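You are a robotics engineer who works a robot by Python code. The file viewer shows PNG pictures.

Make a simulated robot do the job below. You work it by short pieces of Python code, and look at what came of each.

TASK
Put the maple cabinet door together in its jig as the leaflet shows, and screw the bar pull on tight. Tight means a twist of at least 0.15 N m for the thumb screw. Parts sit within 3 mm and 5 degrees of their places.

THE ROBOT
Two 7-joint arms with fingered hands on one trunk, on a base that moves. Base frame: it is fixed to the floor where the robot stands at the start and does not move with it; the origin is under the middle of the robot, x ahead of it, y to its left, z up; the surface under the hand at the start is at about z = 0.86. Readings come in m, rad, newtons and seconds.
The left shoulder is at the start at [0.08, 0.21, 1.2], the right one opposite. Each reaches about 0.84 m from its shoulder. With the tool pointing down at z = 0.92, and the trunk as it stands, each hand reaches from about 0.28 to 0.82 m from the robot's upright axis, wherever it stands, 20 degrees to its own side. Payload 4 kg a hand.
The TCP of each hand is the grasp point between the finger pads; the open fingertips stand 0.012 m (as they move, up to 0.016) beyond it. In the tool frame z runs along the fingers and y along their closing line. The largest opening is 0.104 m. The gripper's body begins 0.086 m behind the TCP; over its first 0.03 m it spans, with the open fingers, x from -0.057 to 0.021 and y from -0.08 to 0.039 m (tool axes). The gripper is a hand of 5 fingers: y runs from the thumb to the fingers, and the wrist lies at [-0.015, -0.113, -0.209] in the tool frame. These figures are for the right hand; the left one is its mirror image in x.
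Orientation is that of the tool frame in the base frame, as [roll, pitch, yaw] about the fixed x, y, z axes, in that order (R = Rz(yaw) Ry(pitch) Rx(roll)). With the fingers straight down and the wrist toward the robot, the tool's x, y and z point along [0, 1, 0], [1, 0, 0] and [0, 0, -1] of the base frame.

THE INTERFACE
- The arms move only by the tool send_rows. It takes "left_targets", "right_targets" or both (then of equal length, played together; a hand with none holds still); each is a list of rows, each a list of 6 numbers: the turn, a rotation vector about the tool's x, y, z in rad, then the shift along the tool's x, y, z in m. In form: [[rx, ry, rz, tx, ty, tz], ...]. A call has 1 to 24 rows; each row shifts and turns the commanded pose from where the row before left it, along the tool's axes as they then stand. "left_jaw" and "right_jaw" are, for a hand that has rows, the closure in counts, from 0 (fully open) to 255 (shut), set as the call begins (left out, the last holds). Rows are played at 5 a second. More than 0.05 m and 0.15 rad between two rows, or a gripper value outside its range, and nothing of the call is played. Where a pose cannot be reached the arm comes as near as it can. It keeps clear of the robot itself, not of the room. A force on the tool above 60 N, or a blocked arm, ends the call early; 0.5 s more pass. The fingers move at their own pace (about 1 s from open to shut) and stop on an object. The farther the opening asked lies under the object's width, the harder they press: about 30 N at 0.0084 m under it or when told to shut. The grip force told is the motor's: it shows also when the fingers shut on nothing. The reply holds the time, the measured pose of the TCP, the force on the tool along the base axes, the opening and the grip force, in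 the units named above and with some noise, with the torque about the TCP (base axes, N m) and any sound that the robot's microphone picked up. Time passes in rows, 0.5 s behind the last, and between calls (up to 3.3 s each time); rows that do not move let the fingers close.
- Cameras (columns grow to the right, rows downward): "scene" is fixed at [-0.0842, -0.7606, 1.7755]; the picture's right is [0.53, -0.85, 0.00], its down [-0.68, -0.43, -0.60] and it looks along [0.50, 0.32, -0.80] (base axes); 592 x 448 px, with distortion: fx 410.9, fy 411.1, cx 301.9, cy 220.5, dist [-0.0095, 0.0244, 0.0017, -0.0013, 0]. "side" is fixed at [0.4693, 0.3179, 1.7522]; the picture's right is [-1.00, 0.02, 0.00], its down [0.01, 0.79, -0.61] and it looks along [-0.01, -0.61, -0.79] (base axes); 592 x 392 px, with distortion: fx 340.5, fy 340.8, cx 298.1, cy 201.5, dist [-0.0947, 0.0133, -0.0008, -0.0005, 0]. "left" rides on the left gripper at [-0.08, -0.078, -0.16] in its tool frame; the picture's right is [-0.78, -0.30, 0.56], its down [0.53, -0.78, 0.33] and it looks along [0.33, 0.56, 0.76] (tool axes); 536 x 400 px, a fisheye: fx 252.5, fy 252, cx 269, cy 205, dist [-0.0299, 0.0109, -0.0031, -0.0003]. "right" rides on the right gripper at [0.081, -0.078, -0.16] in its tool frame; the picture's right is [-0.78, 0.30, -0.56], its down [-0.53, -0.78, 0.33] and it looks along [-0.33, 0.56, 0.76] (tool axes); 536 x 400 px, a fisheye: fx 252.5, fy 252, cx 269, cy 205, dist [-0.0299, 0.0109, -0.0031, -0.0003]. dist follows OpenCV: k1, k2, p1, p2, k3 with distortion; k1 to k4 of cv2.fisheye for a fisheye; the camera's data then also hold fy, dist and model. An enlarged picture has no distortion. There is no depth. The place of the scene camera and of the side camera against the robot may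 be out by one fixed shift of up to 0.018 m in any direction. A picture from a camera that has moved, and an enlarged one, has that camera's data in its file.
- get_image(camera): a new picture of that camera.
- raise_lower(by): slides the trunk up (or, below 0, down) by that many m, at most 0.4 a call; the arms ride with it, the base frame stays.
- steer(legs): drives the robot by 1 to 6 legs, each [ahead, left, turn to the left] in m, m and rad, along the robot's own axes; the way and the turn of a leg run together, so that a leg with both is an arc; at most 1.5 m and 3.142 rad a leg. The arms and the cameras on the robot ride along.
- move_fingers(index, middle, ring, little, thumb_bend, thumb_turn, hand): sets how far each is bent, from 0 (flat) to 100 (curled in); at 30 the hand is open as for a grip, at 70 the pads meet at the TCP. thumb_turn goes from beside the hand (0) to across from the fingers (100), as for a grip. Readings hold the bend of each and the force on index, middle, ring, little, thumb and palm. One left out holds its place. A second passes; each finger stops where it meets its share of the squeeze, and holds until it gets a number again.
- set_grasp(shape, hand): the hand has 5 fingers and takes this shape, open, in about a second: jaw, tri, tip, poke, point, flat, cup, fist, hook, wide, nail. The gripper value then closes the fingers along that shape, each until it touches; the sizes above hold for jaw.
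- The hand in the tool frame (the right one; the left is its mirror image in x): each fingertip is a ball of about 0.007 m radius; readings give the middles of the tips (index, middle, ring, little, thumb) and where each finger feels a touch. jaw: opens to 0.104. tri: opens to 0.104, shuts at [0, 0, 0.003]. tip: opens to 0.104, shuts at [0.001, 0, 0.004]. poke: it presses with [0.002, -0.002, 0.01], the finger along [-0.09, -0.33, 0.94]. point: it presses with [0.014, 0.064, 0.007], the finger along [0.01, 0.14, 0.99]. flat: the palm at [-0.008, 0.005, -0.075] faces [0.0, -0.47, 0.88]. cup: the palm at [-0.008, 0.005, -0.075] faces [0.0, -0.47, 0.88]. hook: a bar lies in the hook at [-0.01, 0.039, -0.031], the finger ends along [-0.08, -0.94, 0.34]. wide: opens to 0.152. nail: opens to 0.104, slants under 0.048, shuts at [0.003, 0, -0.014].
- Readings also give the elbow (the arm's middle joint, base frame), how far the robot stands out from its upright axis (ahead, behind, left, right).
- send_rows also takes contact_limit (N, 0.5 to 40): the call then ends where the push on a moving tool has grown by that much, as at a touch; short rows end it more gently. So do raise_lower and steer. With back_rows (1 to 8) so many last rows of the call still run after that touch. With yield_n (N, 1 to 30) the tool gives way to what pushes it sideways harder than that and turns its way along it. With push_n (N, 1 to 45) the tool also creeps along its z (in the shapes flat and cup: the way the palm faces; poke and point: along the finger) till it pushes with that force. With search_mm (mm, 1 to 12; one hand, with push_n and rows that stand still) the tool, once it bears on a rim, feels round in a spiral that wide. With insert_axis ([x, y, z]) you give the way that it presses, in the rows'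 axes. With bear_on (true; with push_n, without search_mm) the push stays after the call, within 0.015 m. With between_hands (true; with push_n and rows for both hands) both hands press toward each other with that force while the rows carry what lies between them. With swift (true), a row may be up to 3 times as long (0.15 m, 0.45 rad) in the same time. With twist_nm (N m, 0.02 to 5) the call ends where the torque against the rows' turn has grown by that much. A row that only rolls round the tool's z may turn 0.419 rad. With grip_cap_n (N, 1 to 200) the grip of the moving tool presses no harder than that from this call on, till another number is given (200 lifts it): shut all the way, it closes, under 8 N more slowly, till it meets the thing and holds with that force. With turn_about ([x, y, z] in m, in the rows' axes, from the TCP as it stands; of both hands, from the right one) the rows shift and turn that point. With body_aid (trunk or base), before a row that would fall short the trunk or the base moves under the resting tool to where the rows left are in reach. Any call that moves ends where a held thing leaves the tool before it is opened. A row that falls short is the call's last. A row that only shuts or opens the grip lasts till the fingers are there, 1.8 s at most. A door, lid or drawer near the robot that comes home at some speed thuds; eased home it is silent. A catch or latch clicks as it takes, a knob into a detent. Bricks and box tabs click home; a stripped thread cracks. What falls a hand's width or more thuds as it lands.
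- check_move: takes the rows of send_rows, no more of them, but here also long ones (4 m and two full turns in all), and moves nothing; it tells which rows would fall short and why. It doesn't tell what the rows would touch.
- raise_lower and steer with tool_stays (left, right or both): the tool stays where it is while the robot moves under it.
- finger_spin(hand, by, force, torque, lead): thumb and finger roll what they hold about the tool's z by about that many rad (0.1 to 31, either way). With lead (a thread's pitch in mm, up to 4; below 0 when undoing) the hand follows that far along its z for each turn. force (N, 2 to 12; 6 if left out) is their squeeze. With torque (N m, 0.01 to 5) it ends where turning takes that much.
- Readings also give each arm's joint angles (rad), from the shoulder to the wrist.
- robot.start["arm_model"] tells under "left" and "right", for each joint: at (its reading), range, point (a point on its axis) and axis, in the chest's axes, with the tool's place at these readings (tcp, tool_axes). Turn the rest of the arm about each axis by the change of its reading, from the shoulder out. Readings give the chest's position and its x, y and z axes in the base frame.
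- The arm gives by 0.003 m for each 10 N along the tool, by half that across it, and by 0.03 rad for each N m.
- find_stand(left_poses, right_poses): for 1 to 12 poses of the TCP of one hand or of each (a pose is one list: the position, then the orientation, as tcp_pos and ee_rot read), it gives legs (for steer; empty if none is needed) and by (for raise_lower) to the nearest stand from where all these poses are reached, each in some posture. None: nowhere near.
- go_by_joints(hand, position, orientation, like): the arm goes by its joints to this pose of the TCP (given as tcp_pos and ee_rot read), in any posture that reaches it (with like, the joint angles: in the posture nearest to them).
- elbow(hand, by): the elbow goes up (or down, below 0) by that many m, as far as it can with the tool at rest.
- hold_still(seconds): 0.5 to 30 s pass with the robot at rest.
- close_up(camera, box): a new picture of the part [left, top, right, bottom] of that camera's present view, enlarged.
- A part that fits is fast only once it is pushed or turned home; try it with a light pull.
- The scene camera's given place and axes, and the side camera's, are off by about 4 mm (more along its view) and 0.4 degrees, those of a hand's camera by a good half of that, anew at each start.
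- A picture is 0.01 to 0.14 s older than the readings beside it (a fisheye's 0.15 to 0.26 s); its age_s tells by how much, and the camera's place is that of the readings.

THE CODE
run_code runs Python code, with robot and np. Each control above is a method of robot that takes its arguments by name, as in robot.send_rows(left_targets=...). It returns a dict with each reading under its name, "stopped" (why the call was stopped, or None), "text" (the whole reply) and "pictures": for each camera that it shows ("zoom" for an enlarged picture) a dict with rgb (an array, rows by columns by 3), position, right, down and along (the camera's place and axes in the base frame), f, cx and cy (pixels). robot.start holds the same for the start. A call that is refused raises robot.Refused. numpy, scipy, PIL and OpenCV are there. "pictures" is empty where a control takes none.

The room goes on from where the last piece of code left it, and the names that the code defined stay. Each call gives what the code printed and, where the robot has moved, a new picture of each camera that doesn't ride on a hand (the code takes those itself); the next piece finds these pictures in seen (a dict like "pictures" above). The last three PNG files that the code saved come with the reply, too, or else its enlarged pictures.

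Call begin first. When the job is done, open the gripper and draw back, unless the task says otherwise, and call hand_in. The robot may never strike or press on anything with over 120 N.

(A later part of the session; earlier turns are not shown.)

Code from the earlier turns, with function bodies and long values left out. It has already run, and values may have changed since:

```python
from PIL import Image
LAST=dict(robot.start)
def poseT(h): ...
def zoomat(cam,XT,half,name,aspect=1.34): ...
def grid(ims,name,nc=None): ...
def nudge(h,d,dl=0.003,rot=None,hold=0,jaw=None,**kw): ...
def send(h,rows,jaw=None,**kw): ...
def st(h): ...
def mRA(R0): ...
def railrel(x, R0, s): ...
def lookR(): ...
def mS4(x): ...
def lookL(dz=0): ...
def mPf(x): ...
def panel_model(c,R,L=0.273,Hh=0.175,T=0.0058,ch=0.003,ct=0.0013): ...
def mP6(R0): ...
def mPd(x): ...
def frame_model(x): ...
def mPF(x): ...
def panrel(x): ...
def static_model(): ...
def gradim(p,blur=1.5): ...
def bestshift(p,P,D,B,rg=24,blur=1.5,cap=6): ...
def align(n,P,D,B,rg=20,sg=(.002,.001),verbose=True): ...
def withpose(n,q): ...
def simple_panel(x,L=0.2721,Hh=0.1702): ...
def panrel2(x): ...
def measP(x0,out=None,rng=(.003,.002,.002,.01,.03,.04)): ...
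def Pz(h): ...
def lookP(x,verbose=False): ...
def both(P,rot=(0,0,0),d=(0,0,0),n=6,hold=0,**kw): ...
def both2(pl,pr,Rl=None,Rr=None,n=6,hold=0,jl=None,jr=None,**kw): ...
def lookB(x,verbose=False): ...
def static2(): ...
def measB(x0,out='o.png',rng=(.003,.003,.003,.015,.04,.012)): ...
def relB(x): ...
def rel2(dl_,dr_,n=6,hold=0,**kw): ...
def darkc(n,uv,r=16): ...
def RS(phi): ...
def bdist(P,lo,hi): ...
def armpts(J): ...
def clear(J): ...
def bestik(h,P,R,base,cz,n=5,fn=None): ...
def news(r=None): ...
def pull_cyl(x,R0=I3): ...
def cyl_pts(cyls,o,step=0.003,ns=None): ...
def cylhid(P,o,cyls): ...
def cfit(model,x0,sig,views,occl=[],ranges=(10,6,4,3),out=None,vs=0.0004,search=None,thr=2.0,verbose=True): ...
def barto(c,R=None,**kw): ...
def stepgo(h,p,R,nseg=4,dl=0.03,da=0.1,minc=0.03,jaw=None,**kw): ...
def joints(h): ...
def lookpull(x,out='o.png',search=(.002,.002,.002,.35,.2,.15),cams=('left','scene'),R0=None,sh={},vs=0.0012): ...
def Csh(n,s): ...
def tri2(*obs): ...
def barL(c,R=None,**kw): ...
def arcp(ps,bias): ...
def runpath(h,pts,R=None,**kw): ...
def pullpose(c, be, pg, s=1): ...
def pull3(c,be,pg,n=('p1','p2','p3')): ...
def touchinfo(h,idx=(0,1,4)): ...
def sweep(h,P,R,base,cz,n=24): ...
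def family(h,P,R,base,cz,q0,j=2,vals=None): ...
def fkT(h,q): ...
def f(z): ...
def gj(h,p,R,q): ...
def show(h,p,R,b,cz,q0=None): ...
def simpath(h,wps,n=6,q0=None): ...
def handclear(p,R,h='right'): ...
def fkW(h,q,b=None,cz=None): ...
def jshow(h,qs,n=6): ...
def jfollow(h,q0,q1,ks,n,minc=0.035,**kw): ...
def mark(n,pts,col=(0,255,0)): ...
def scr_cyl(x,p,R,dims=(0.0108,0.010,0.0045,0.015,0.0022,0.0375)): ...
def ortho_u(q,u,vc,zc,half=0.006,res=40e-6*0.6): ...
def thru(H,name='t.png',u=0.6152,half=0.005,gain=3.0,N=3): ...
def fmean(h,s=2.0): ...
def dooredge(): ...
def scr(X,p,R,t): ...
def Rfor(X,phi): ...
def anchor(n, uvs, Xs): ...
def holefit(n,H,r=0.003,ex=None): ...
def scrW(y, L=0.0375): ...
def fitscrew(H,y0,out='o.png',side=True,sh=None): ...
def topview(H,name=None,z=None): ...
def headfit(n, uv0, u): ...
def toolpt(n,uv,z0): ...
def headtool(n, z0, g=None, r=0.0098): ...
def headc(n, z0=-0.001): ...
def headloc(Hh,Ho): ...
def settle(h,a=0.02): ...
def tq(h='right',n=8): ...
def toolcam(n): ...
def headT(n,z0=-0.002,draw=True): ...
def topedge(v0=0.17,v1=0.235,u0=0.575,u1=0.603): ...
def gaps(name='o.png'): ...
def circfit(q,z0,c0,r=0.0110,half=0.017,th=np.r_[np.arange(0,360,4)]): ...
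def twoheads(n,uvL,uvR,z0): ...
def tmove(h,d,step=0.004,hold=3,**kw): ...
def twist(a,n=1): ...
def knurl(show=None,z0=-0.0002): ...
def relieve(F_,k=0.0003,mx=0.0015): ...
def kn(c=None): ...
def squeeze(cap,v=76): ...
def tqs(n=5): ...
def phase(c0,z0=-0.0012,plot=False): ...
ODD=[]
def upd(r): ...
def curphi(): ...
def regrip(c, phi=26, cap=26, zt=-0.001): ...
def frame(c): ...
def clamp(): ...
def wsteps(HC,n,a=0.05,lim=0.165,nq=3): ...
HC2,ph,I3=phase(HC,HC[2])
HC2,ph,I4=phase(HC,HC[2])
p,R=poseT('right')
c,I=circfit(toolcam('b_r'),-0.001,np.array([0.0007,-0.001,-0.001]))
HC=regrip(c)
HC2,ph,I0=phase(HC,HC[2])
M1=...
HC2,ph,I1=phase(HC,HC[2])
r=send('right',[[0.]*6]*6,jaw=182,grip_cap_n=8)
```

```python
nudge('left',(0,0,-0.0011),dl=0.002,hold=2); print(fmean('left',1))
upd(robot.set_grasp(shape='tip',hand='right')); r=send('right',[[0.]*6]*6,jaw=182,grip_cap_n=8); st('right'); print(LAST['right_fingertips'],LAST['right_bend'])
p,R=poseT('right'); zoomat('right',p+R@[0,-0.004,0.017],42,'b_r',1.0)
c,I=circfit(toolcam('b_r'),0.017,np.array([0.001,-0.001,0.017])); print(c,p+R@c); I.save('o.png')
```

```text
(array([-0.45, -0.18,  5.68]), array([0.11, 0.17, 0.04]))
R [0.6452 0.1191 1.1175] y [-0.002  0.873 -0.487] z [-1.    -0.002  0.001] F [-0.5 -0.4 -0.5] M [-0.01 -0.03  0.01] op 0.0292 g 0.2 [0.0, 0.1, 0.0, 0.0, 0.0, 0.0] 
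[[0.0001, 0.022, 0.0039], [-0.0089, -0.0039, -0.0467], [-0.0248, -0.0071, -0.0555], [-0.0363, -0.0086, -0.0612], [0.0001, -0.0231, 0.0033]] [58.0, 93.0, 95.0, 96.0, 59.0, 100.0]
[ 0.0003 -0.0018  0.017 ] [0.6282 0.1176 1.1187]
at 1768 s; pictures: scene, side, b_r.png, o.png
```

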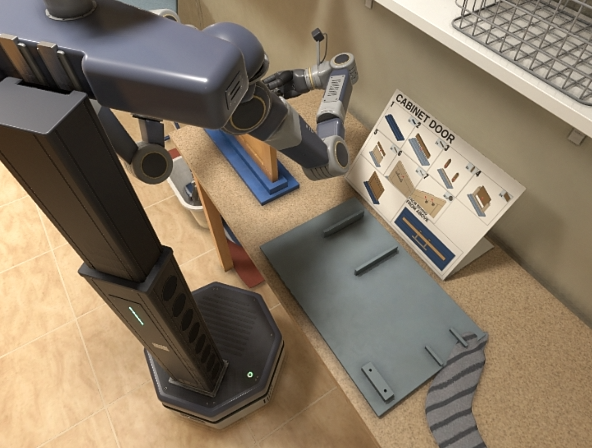

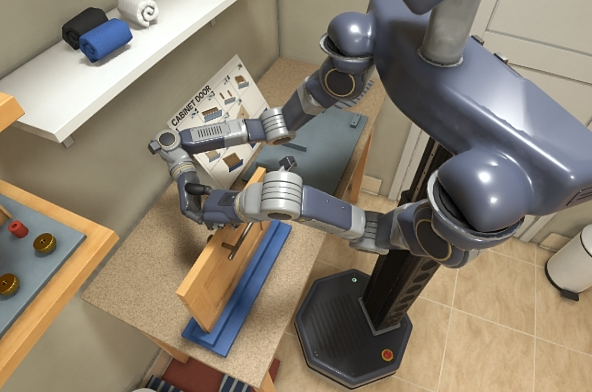

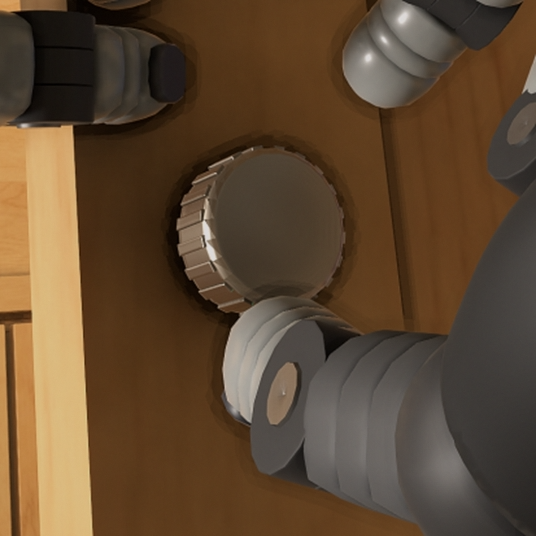

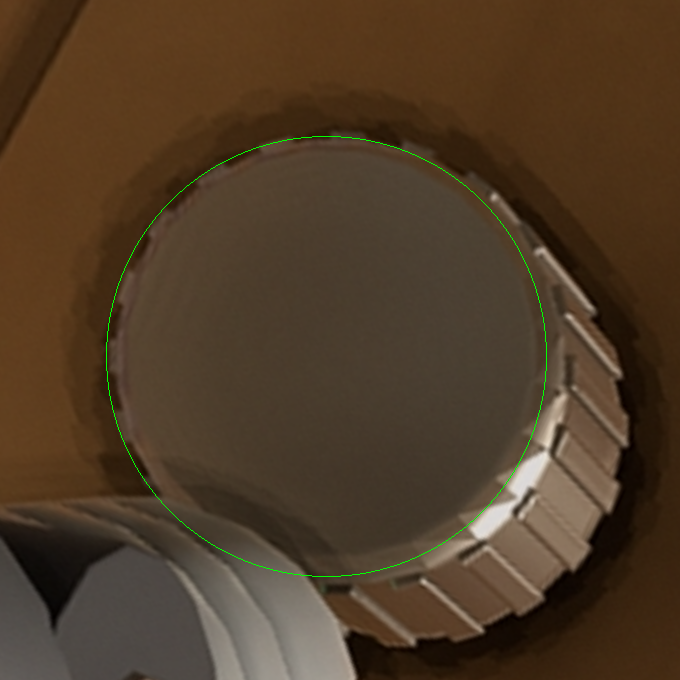

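```python
r=tmove('right',(0.0004,-0.0011,0.018),step=0.004,contact_limit=2.5); print(r['stopped']); upd(robot.hold_still(seconds=0.6))
p,R=poseT('right'); zoomat('right',p+R@[0,-0.004,0.0],42,'b_r',1.0)
c,I=circfit(toolcam('b_r'),-0.001,np.array([0.0004,-0.0006,-0.001])); print(c,p+R@c)
HC=regrip(c,phi=22,cap=32); print(HC); M0,F0=tqs(3); touchinfo('right')
HC2,ph,I0=phase(HC,HC[2]); print(HC2,ph); I0.save('o.png')
```

```text
None
[-0.001  -0.0008 -0.001 ] [0.6284 0.1179 1.1165]
centre [ 0.0005 -0.0001 -0.001 ] phi 22 u 0.6281
[ 0.0005 -0.0001 -0.001 ]
M [-0.012 -0.006 -0.017] +- [0.006 0.009 0.005] F [-0.62 -3.1  -0.16] Fleft [0.23 0.84 5.52] [25.9, 0.1, 0.1, 0.1, 28.5, 0.0]
   F tool [-1.3 -2.8  0.6] tips [0.0006, 0.014, 0.0033] [0.0002, -0.0152, 0.0028] turn 100.0
0: tip [ 0.6 14.   3.3] d [ 0.7 -3.6  0.4] ang 6 | 4: tip [  0.2 -15.2   2.8] d [1.  4.6 0.1] ang 1 [25.9, 0.1, 0.1, 0.1, 28.5, 0.0]
[ 0.001   0.0004 -0.001 ] [2.7 9.4]
at 1779 s; pictures: scene, side, b_r.png, k_r.png, o.png
```

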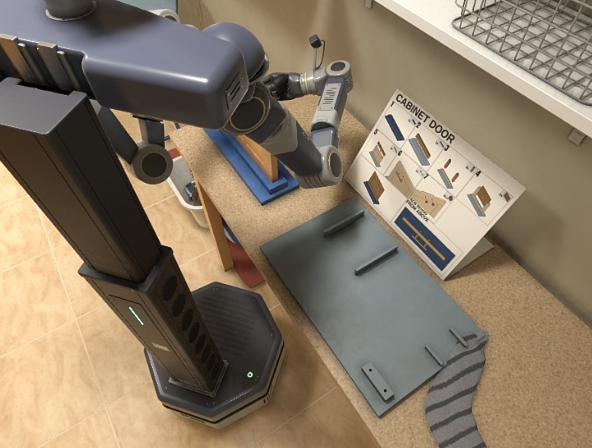

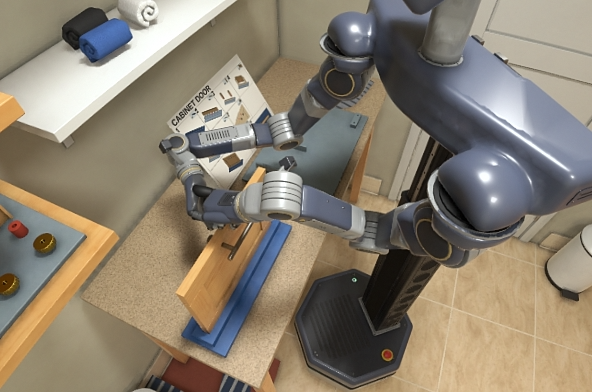

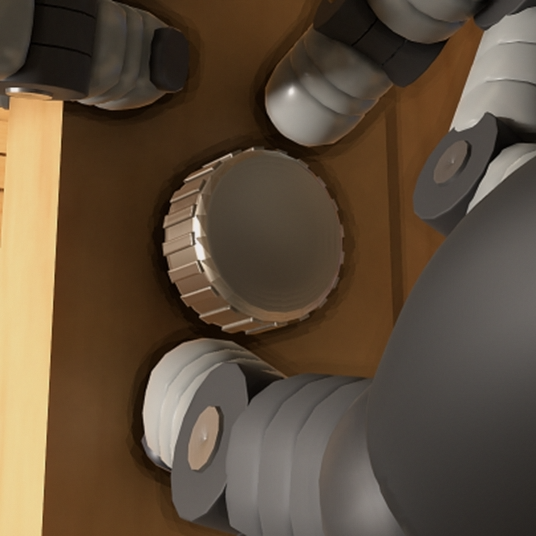

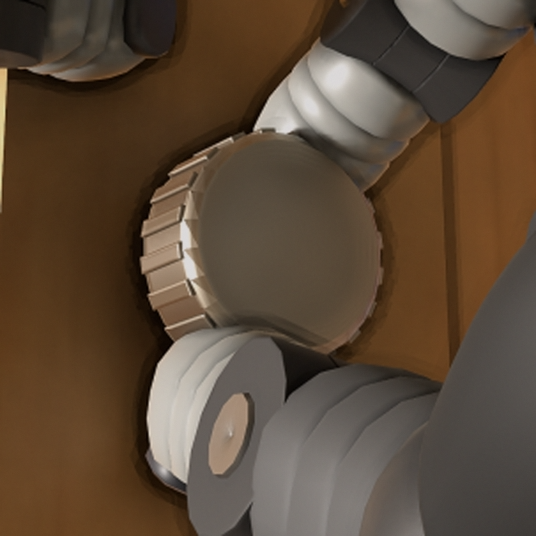

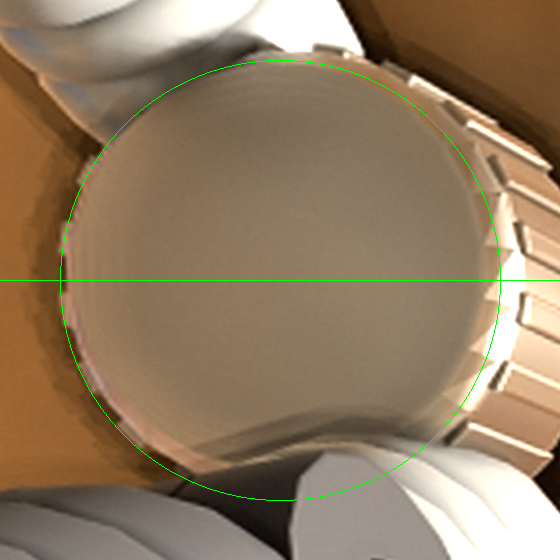

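```python
upd(robot.move_fingers(hand='right',thumb_turn=99)); M1,F1=tqs(4); touchinfo('right')
HC2,ph,I1=phase(HC,HC[2]); print(HC2,ph); HC=HC2.copy()
if LAST['right_finger forces'][4]>15:
    M1,F1=wsteps(HC,3,a=0.04,lim=0.16,nq=3); touchinfo('right')
    HC2,ph,I2=phase(HC,HC[2]); print(HC2,ph,curphi()); grid([I0,I1,I2],'o.png')
else:
    upd(robot.move_fingers(hand='right',index=56))
```

```text
M [ 0.136 -0.026 -0.028] +- [0.009 0.014 0.01 ] F [-0.87 -3.9   0.05] Fleft [-0.09  1.17  5.62] [24.7, 0.0, 0.2, 0.1, 28.7, 0.1]
   F tool [-1.4 -3.6  0.9] tips [0.0001, 0.0143, 0.0031] [0.0016, -0.0152, 0.003] turn 100.0
0: tip [ 0.1 14.3  3.1] d [ 1.  -3.6  1. ] ang 16 | 4: tip [  1.6 -15.2   3. ] d [2.2 3.9 0.6] ang 9 [24.7, 0.0, 0.2, 0.1, 28.7, 0.1]
[ 0.0021  0.0005 -0.001 ] [ 3.6 10.6]
M [ 0.143 -0.041 -0.017] +- [0.006 0.017 0.007] F [-0.47 -4.75  0.06] Fleft [-0.27  1.58  5.8 ] [24.7, 0.0, 0.0, 0.1, 29.1, 0.0]
   F tool [-1.9 -4.4  0.5] tips [0.0001, 0.0143, 0.0031] [0.0016, -0.0152, 0.003] turn 100.0
   phi 23.8 None
M [ 0.143 -0.016 -0.02 ] +- [0.002 0.01  0.005] F [-0.42 -2.95  0.04] Fleft [0.01 1.07 5.78] [25.4, 0.0, 0.0, 0.0, 28.6, 0.0]
   F tool [-1.3 -2.7  0.4] tips [0.0001, 0.0143, 0.0031] [0.0016, -0.0152, 0.003] turn 100.0
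   phi 26.2 None
M [ 0.176 -0.008  0.007] +- [0.012 0.002 0.003] F [-1.28 -3.41  0.14] Fleft [1.   1.62 5.74] [24.8, 0.0, 0.0, 0.0, 28.9, 0.0]
   F tool [-1.5 -3.1  1.3] tips [0.0001, 0.0143, 0.0031] [0.0011, -0.0147, 0.0032] turn 100.0
   phi 28.6 None
0: tip [ 0.1 14.3  3.1] d [ 1.  -4.5  0.2] ang 3 | 4: tip [  1.1 -14.7   3.2] d [1.4 3.9 0.1] ang 1 [24.8, 0.0, 0.0, 0.0, 28.9, 0.0]
[ 0.0023  0.0004 -0.001 ] [ 5.8 12.5] 28.57815621922058
at 1789 s; pictures: scene, side, k_r.png, o.png
```

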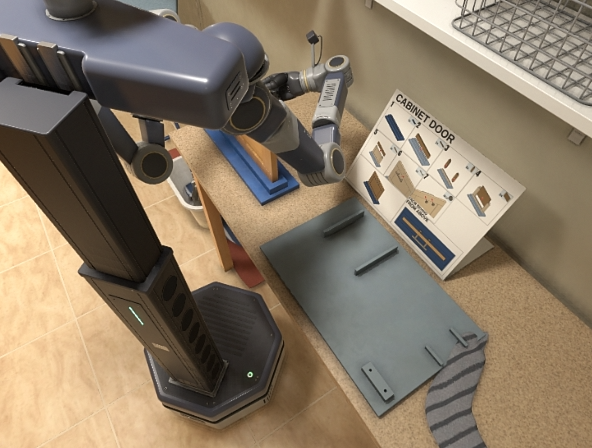

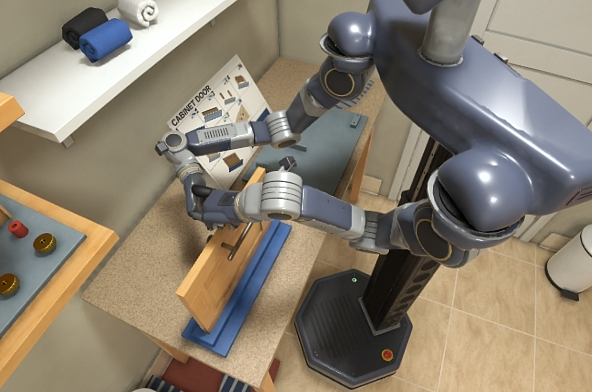

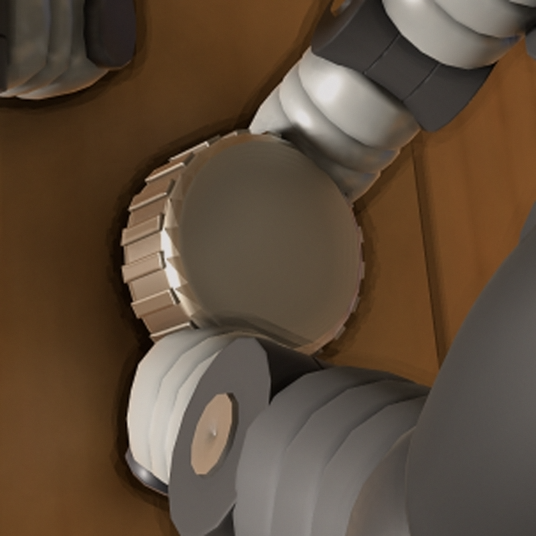

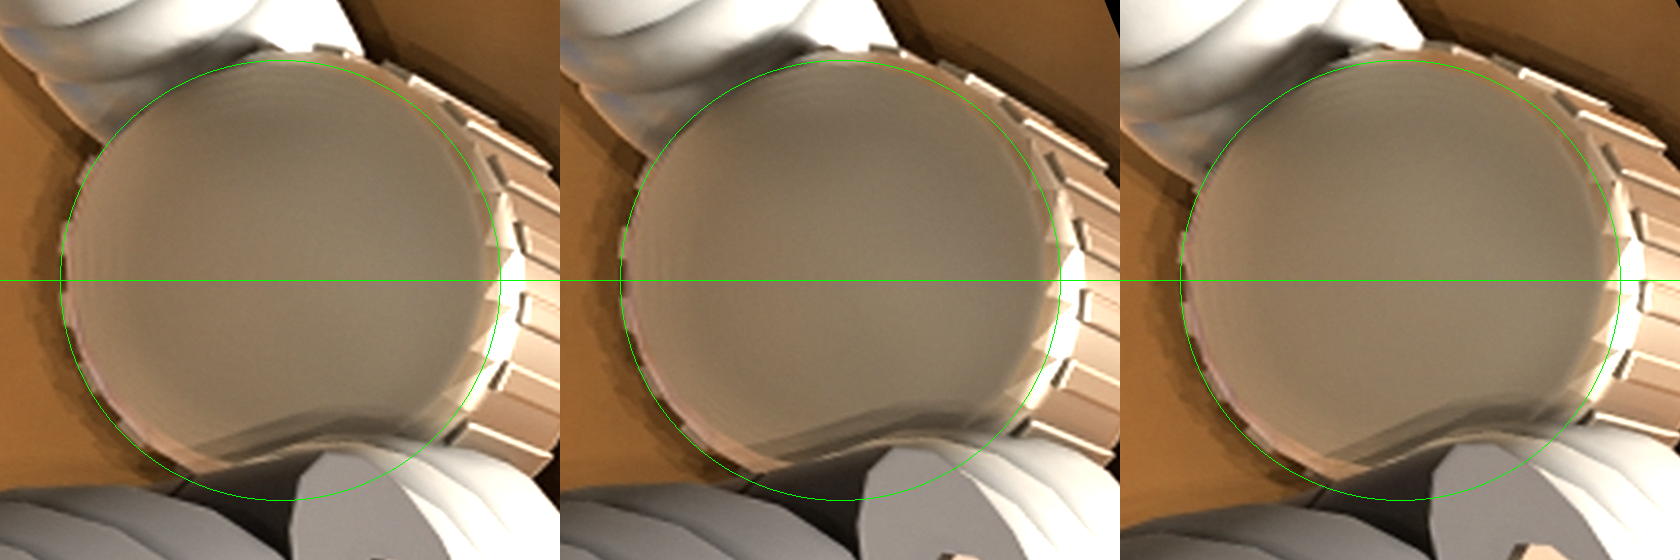

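```python
HC=np.array([0.0021,0.0003,-0.001])
def wsteps2(HC,n,a=0.04,lim=0.2,nq=4):
    for k in range(n):
        r=send('right',[[0,0,a/2,0,0,0]]*2+[[0.]*6]*2,turn_about=[float(HC[0]),float(HC[1]),0.0])
        M1,F1=tqs(nq); print('   phi %.1f'%curphi(), r['stopped'])
        if LAST['right_finger forces'][4]<12:
            upd(robot.move_fingers(hand='right',index=56)); print('SLIP'); break
        if M1[0]>lim or np.linalg.norm(F1)>7 or LAST['right_fingertips'][4][0]>0.0045: break
    return M1,F1
M1,F1=wsteps2(HC,5); touchinfo('right')
HC2,ph,I3=phase(HC,HC[2]); print(HC2,ph,curphi()); grid([I2,I3],'o.png'); print(topedge(0.25,0.31)); print(ODD[-2:])
```

```text
M [ 0.174 -0.026 -0.005] +- [0.002 0.01  0.008] F [-0.09 -3.29 -0.02] Fleft [-0.32  1.51  5.68] [25.7, 0.0, 0.1, 0.1, 29.1, 0.1]
   F tool [-1.7 -2.8  0.1] tips [0.0013, 0.0146, 0.0036] [0.0011, -0.0147, 0.0032] turn 100.0
   phi 30.9 None
M [ 0.183  0.009 -0.03 ] +- [0.004 0.011 0.009] F [-0.21 -3.03 -0.09] Fleft [-0.19  1.59  5.76] [26.0, 0.0, 0.0, 0.0, 29.3, 0.0]
   F tool [-1.7 -2.5  0.2] tips [0.0013, 0.0146, 0.0036] [0.0011, -0.0147, 0.0032] turn 100.0
   phi 33.0 None
M [ 0.186 -0.034 -0.023] +- [0.006 0.004 0.007] F [-0.38 -3.1   0.04] Fleft [-0.1   1.52  5.75] [25.8, 0.0, 0.0, 0.1, 29.5, 0.1]
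   F tool [-1.8 -2.6  0.4] tips [0.0013, 0.0146, 0.0036] [0.0002, -0.0154, 0.0031] turn 100.0
   phi 35.3 None
M [ 0.165 -0.019 -0.01 ] +- [0.008 0.008 0.009] F [-1.14 -2.27  0.11] Fleft [0.71 1.38 5.58] [26.3, 0.1, 0.0, 0.0, 28.9, 0.0]
   F tool [-1.3 -1.9  1.1] tips [0.0013, 0.0146, 0.0036] [0.0002, -0.0157, 0.0021] turn 100.0
   phi 37.5 None
M [ 0.184 -0.024 -0.028] +- [0.006 0.01  0.011] F [-1.08 -2.75 -0.04] Fleft [0.44 1.54 5.53] [26.9, 0.1, 0.1, 0.0, 29.1, 0.1]
   F tool [-1.8 -2.1  1.1] tips [0.0011, 0.0147, 0.0039] [-0.001, -0.0151, 0.0017] turn 100.0
   phi 39.9 None
0: tip [ 1.1 14.7  3.9] d [ 0.  -4.5  0.5] ang 6 | 4: tip [ -1.  -15.1   1.7] d [1.6 3.9 0.4] ang 6 [26.9, 0.1, 0.1, 0.0, 29.1, 0.1]
[ 0.0016  0.0005 -0.001 ] [10.   1.6] 39.92279453108064
0.59537
[(1640.9, 'strokes: 2'), (1640.9, 'stopped: the twist at the wrist rose to the torque asked for')]
at 1803 s; pictures: scene, side, k_r.png, o.png, e_d.png
```

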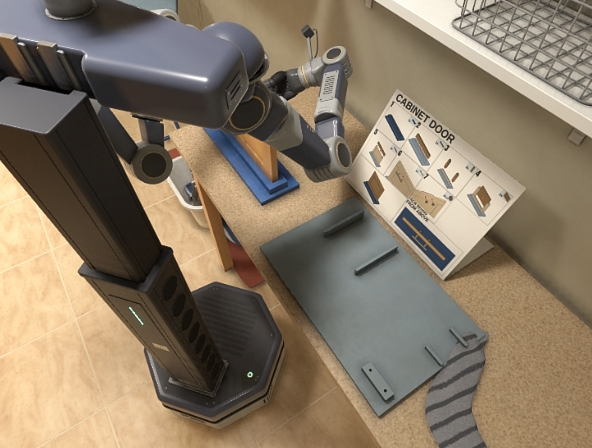

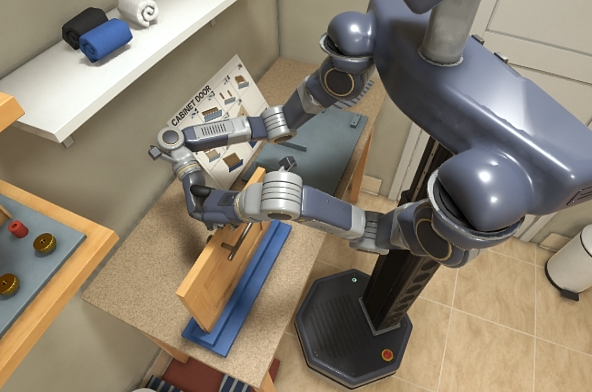

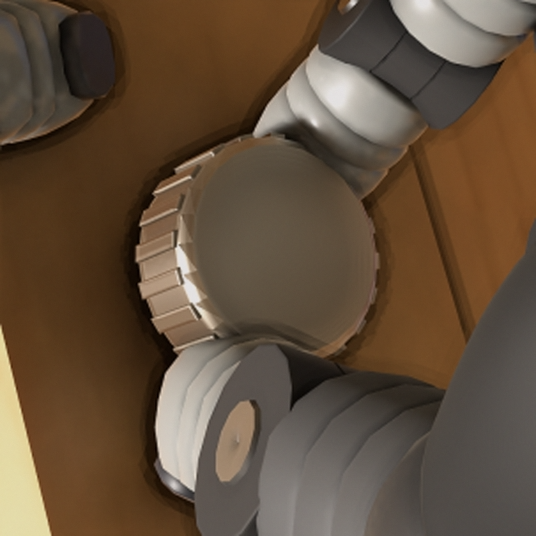

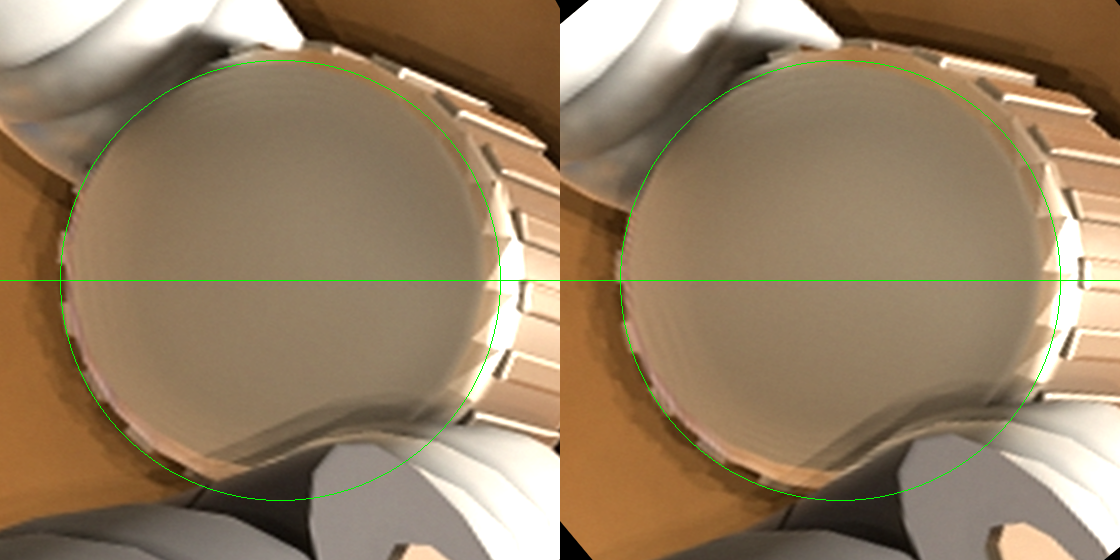

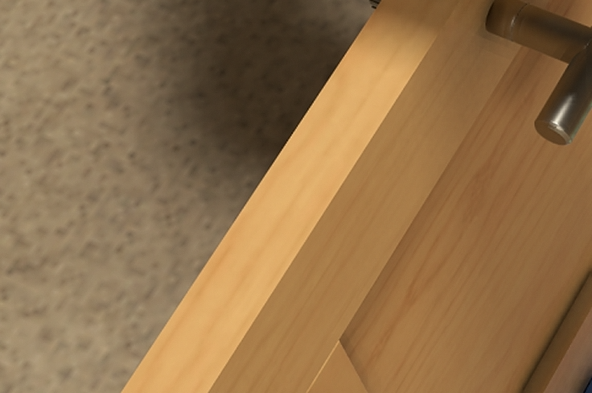

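```python
upd(robot.move_fingers(hand='right',index=57,thumb_bend=58)); M0,F0=tqs(3)
p,R=poseT('right'); zoomat('right',p+R@[0,-0.004,0.0],42,'b_r',1.0)
c,I=circfit(toolcam('b_r'),-0.001,np.array([0.0012,0.0,-0.001])); print(c,p+R@c)
HC=regrip(c,phi=24,cap=32,zt=-0.002); print(HC); M0,F0=tqs(3); touchinfo('right')
HC2,ph,I0=phase(HC,HC[2]); print(HC2,ph)
upd(robot.move_fingers(hand='right',thumb_turn=99)); M1,F1=tqs(4); touchinfo('right')
HC2,ph,I1=phase(HC,HC[2]); print(HC2,ph); HC=HC2.copy(); grid([I0,I1],'o.png')
if LAST['right_finger forces'][4]<15: upd(robot.move_fingers(hand='right',index=56)); print('SLIP')
```

```text
M [ 0.002  0.012 -0.01 ] +- [0.009 0.008 0.009] F [-0.05 -0.16 -0.04] Fleft [-0.12  0.55  5.39] [0.0, 0.0, 0.0, 0.0, 0.0, 0.1]
   F tool [-0.1 -0.1  0. ] tips [0.0065, 0.025, 0.0036] [0.0021, -0.0249, 0.003] turn 100.0
[ 0.0005  0.0003 -0.001 ] [0.628  0.1191 1.1172]
centre [ 0.0011  0.0001 -0.002 ] phi 24 u 0.6264
[ 0.0011  0.0001 -0.002 ]
M [-0.04  -0.025 -0.023] +- [0.007 0.008 0.003] F [-0.09 -2.26 -0.07] Fleft [-0.32  1.18  5.5 ] [25.3, 0.0, 0.1, 0.1, 26.3, 0.1]
   F tool [-1.  -2.   0.1] tips [-0.0009, 0.0143, 0.0046] [0.0005, -0.0159, 0.0017] turn 100.0
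0: tip [-0.9 14.3  4.6] d [ 3.1 -3.9 -0.6] ang -9 | 4: tip [  0.5 -15.9   1.7] d [0.6 4.8 0.2] ang 2 [25.3, 0.0, 0.1, 0.1, 26.3, 0.1]
[ 0.0019 -0.0001 -0.002 ] [ 6.6 14.6]
M [ 0.066 -0.03  -0.04 ] +- [0.003 0.006 0.004] F [-0.28 -3.06 -0.07] Fleft [-0.35  1.59  5.62] [24.3, 0.1, 0.0, 0.1, 27.0, 0.1]
   F tool [-1.3 -2.8  0.3] tips [-0.0009, 0.0143, 0.0046] [0.002, -0.0159, 0.0025] turn 100.0
0: tip [-0.9 14.3  4.6] d [ 3.1 -4.6 -0.3] ang -4 | 4: tip [  2.  -15.9   2.5] d [ 0.8  4.9 -0.2] ang -2 [24.3, 0.1, 0.0, 0.1, 27.0, 0.1]
[ 0.0027  0.0001 -0.002 ] [ 6.6 15.2]
at 1818 s; pictures: scene, side, b_r.png, k_r.png, o.png
```

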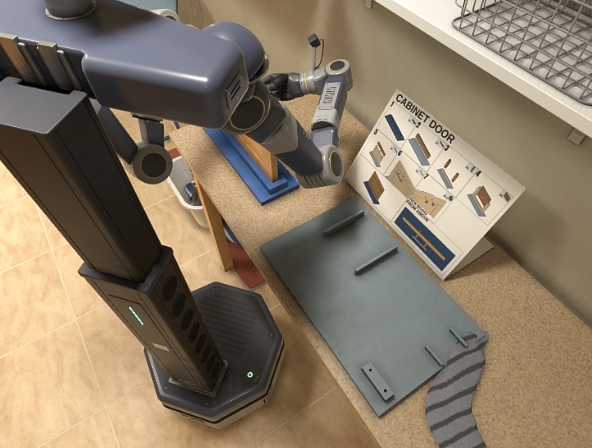

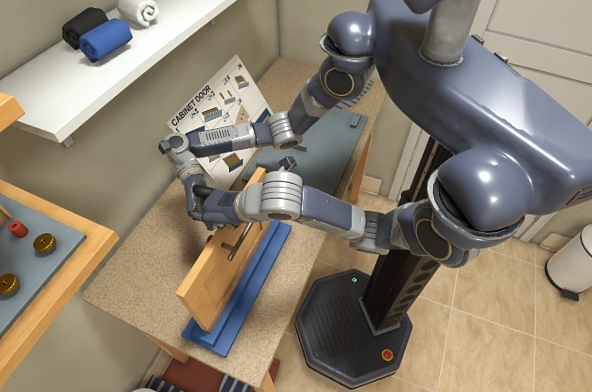

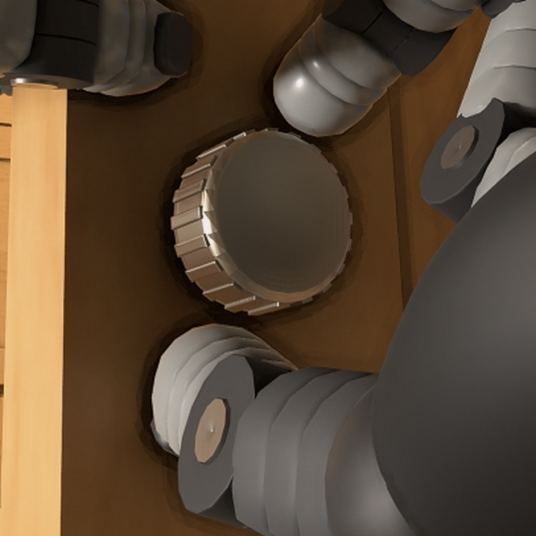

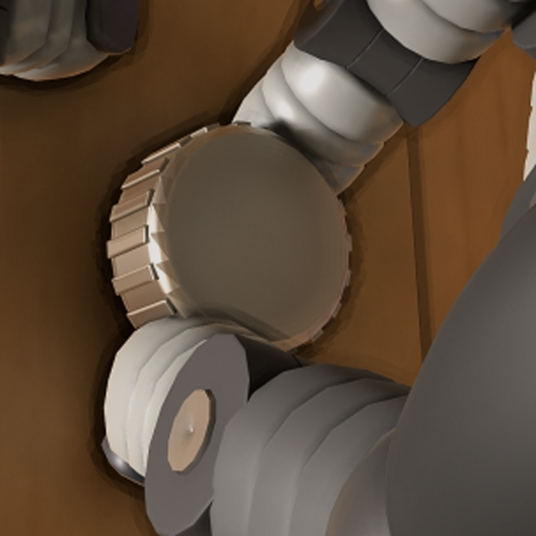

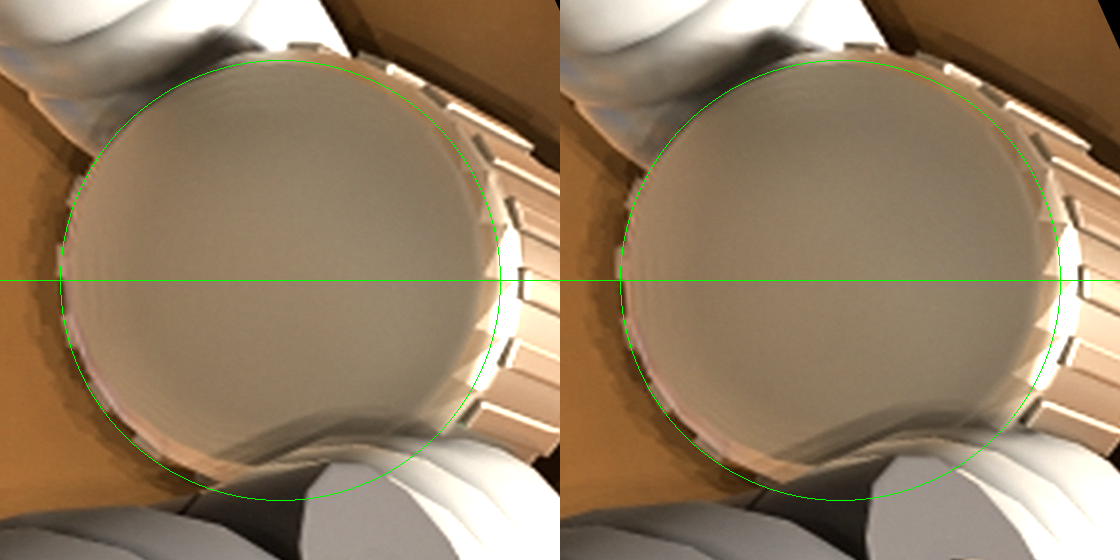

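```python
upd(robot.move_fingers(hand='right',index=57,thumb_bend=58))
r=tmove('right',(0.0018,0.0006,0),step=0.003,jaw=182,grip_cap_n=8); upd(robot.hold_still(seconds=0.6))
p,R=poseT('right'); zoomat('right',p+R@[0,-0.004,0.0],42,'b_r',1.0)
c,I=circfit(toolcam('b_r'),-0.002,np.array([0.0,-0.0006,-0.002])); print(c,p+R@c); print(LAST['right_fingertips'])
for cp in(8,32): r=send('right',[[0.]*6]*7,jaw=255,grip_cap_n=cp)
upd(robot.move_fingers(hand='right',little=100)); HC=c; M0,F0=tqs(3); touchinfo('right')
HC2,ph,I0=phase(HC,HC[2]); print(HC2,ph); I0.save('o.png')
```

```text
[-0.0012 -0.0003 -0.002 ] [0.628  0.1191 1.1161]
[[-0.0002, 0.0218, 0.003], [-0.0093, -0.0026, -0.0465], [-0.0257, -0.0073, -0.0542], [-0.0356, -0.0079, -0.0619], [0.0, -0.0227, 0.0024]]
M [ 0.001 -0.01  -0.027] +- [0.008 0.001 0.003] F [-0.14 -1.23 -0.04] Fleft [-0.04  1.06  5.11] [27.1, 0.0, 0.0, 0.0, 28.3, 0.0]
   F tool [-0.5 -1.1  0.1] tips [0.001, 0.0131, 0.0041] [0.0, -0.0173, 0.0021] turn 100.0
0: tip [ 1.  13.1  4.1] d [ 0.5 -2.9 -0.4] ang -8 | 4: tip [  0.  -17.3   2.1] d [ 0.3  4.8 -0.4] ang -5 [27.1, 0.0, 0.0, 0.0, 28.3, 0.0]
[-0.0012 -0.0006 -0.002 ] [ 5.8 16.3]
at 1828 s; pictures: scene, side, b_r.png, k_r.png, o.png
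```

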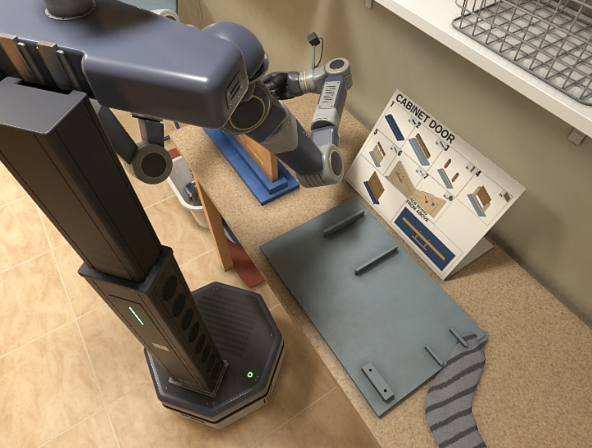

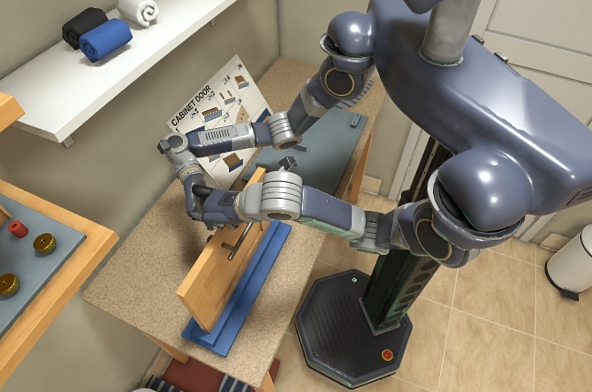

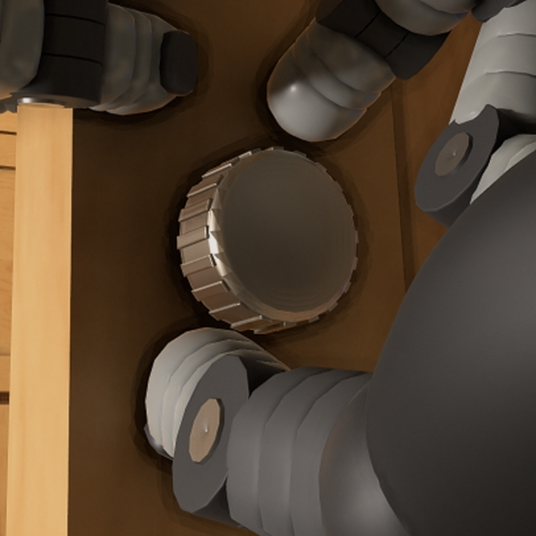

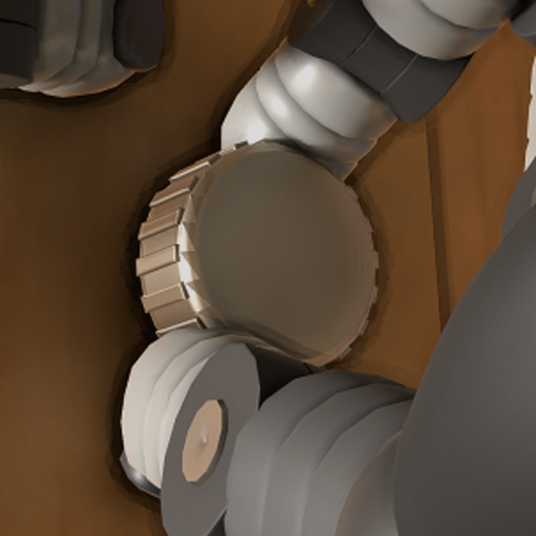

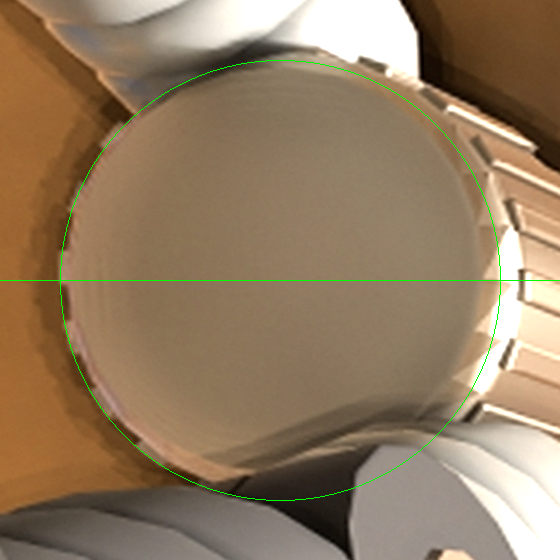

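```python
upd(robot.move_fingers(hand='right',thumb_turn=99)); M1,F1=tqs(3); touchinfo('right')
if LAST['right_finger forces'][4]<15: upd(robot.move_fingers(hand='right',index=56)); print('SLIP')
else:
    HC2,ph,I1=phase(HC,HC[2]); print(HC2,ph); HC=HC2.copy()
    M1,F1=wsteps2(HC,5,a=0.045,lim=0.205,nq=3); touchinfo('right')
    HC2,ph,I3=phase(HC,HC[2]); print(HC2,ph,curphi()); grid([I0,I1,I3],'o.png'); print(topedge(0.25,0.31)); print(ODD[-2:])
```

```text
M [ 0.126 -0.02  -0.033] +- [0.009 0.008 0.014] F [ 0.14 -1.96  0.02] Fleft [-0.39  1.3   5.55] [27.7, 0.0, 0.1, 0.0, 28.3, 0.1]
   F tool [-0.8 -1.8 -0.1] tips [0.001, 0.0131, 0.0041] [0.002, -0.0172, 0.0017] turn 100.0
0: tip [ 1.  13.1  4.1] d [-0.2 -3.2 -0.3] ang -5 | 4: tip [  2.  -17.2   1.7] d [0.  5.2 0.2] ang 2 [27.7, 0.0, 0.1, 0.0, 28.3, 0.1]
[-0.0004 -0.0006 -0.002 ] [7.4 0.6]
M [ 0.159  0.013 -0.023] +- [0.012 0.008 0.003] F [ 0.32 -2.75  0.13] Fleft [-0.82  1.72  5.56] [27.4, 0.0, 0.0, 0.0, 28.6, 0.0]
   F tool [-1.1 -2.5 -0.3] tips [0.001, 0.0131, 0.0041] [0.0013, -0.0172, 0.0023] turn 100.0
   phi 26.3 None
M [ 0.167 -0.012 -0.02 ] +- [0.003 0.006 0.008] F [ 0.22 -2.65 -0.25] Fleft [-0.52  1.27  5.46] [27.7, 0.1, 0.0, 0.0, 28.7, 0.1]
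   F tool [-1.5 -2.2 -0.2] tips [0.001, 0.0131, 0.0041] [0.0013, -0.0172, 0.0023] turn 100.0
   phi 29.1 None
M [ 0.197 -0.006 -0.013] +- [0.009 0.011 0.003] F [-1.28 -2.49 -0.17] Fleft [0.9  1.44 5.04] [26.9, 0.0, 0.0, 0.0, 28.7, 0.1]
   F tool [-1.4 -2.   1.3] tips [0.001, 0.0131, 0.0041] [0.0013, -0.0172, 0.0023] turn 100.0
   phi 31.3 None
M [ 0.164  0.001 -0.023] +- [0.01  0.012 0.005] F [-1.64 -0.42 -0.23] Fleft [1.34 0.88 5.07] [25.7, 0.1, 0.0, 0.1, 24.6, 0.0]
   F tool [-0.4 -0.2  1.6] tips [0.001, 0.0131, 0.0041] [0.0034, -0.0154, 0.0015] turn 99.0
   phi 34.2 None
  >> stopped in row 4 (right hand): the held thing left the tool; the commanded pose is now the measured one
M [-0.007 -0.018  0.   ] +- [0.014 0.01  0.017] F [-1.05  4.9  -2.57] Fleft [ 0.33 -1.14  1.59] [11.5, 0.0, 0.0, 0.0, 0.1, 0.0]
   F tool [0.9 5.5 1.1] tips [0.0018, 0.0032, 0.001] [0.012, 0.0094, -0.0083] turn 98.0
   phi 37.2 stopped in row 4 (right hand): the held thing left the tool; the commanded pose is now the measured one
SLIP
0: tip [ 9.5 30.3  5.3] d [4.5 1.9 8.4] ang 77 [2.5, 0.0, 0.1, 0.1, 0.0, 0.0]
[-0.0005  0.003  -0.002 ] [15.4  0. ] 36.94351260816838
0.59627
[(1640.9, 'stopped: the twist at the wrist rose to the torque asked for'), (1841.2, 'stopped in row 4 (right hand): the held thing left the tool; the commanded pose is now the measured one')]
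at 1844 s; pictures: scene, side, k_r.png, o.png, e_d.png
```

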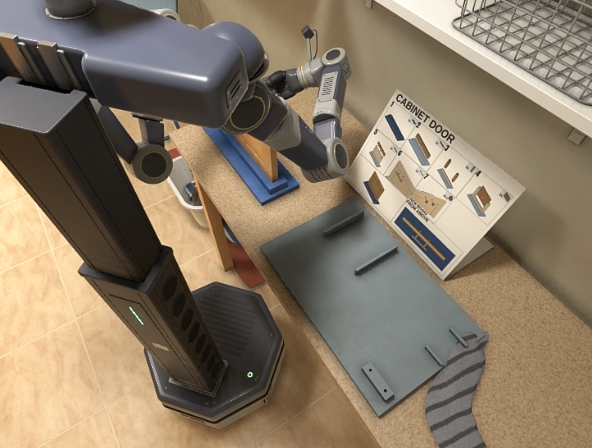

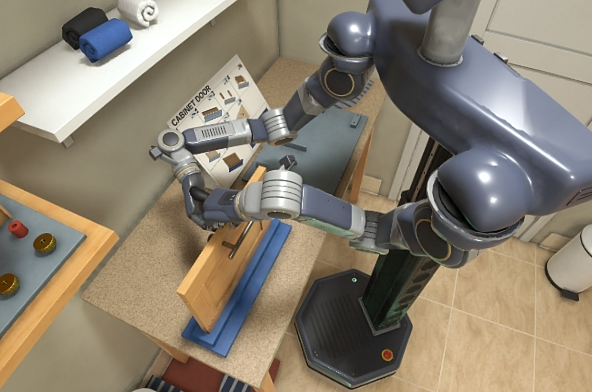

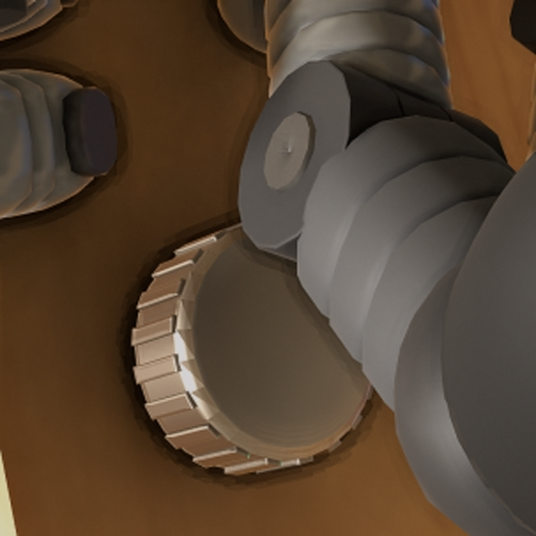

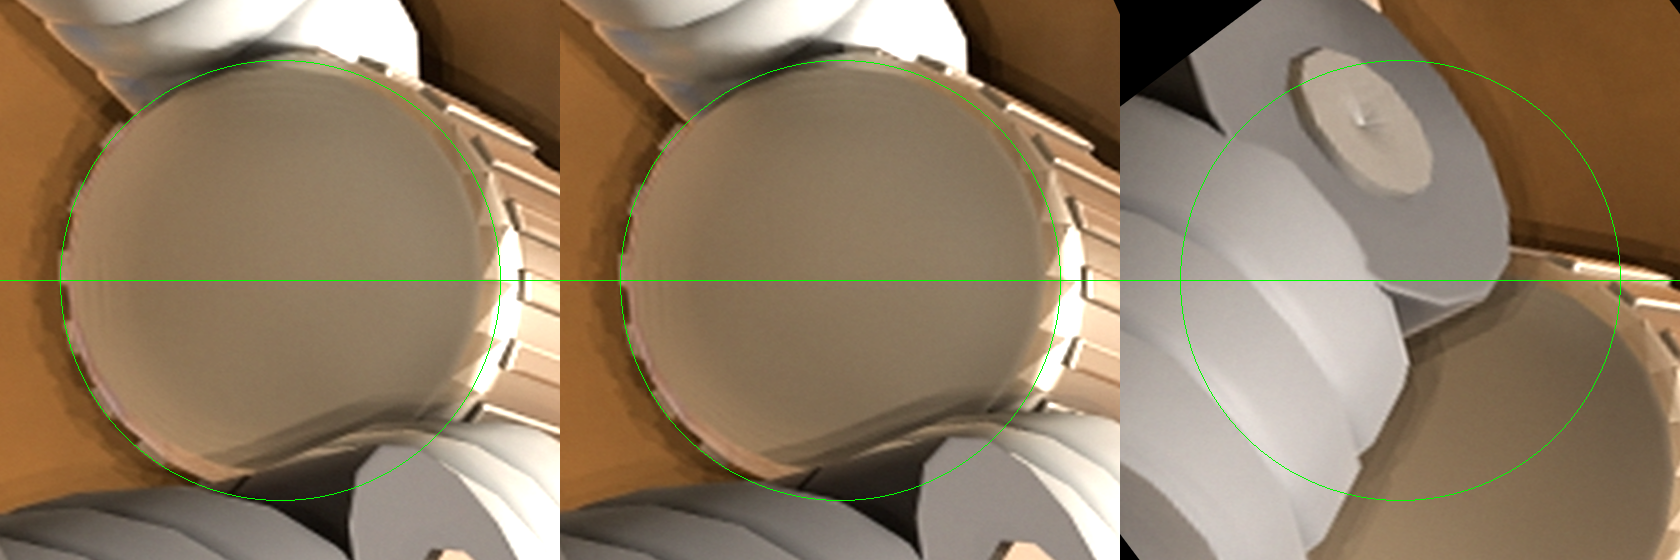

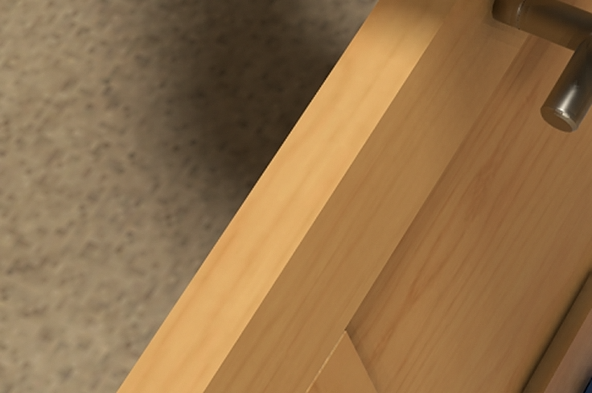

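```python
r=tmove('right',(0,0,-0.020),step=0.004); print(r['stopped'])
r=send('right',[[0.]*6]*6,jaw=182,grip_cap_n=8)
r=tmove('right',(0,0,-0.024),step=0.006); print(r['stopped'])
print(fmean('left',1)); st('right'); st('left'); print(ODD[-3:])
print(topedge(0.25,0.31))
r=robot.get_image(camera='right'); Image.fromarray(np.asarray(r['pictures']['right']['rgb'])).save('full.png')
```

```text
None
None
(array([-0.75,  3.02,  1.12]), array([ 0.13, -0.43, -0.35]))
R [0.6703 0.1233 1.117 ] y [ 0.004  0.799 -0.602] z [-1.     0.001 -0.005] F [ 0.  -0.1  0.3] M [-0.    0.03  0.02] op 0.0299 g 0.1 [0.1, 0.1, 0.1, 0.1, 0.0, 0.0] 
L [0.6053 0.1473 1.1377] y [ 0.984 -0.011  0.176] z [ 0.176 -0.012 -0.984] F [-1.2  2.3  1.4] M [0.01 0.04 0.03] op 0.0144 g 23.1 [12.1, 11.1, 0.1, 0.0, 23.7, 0.0] 
[(1640.9, 'strokes: 2'), (1640.9, 'stopped: the twist at the wrist rose to the torque asked for'), (1841.2, 'stopped in row 4 (right hand): the held thing left the tool; the commanded pose is now the measured one')]
0.59725
at 1850 s; pictures: scene, side, e_d.png, full.png
```

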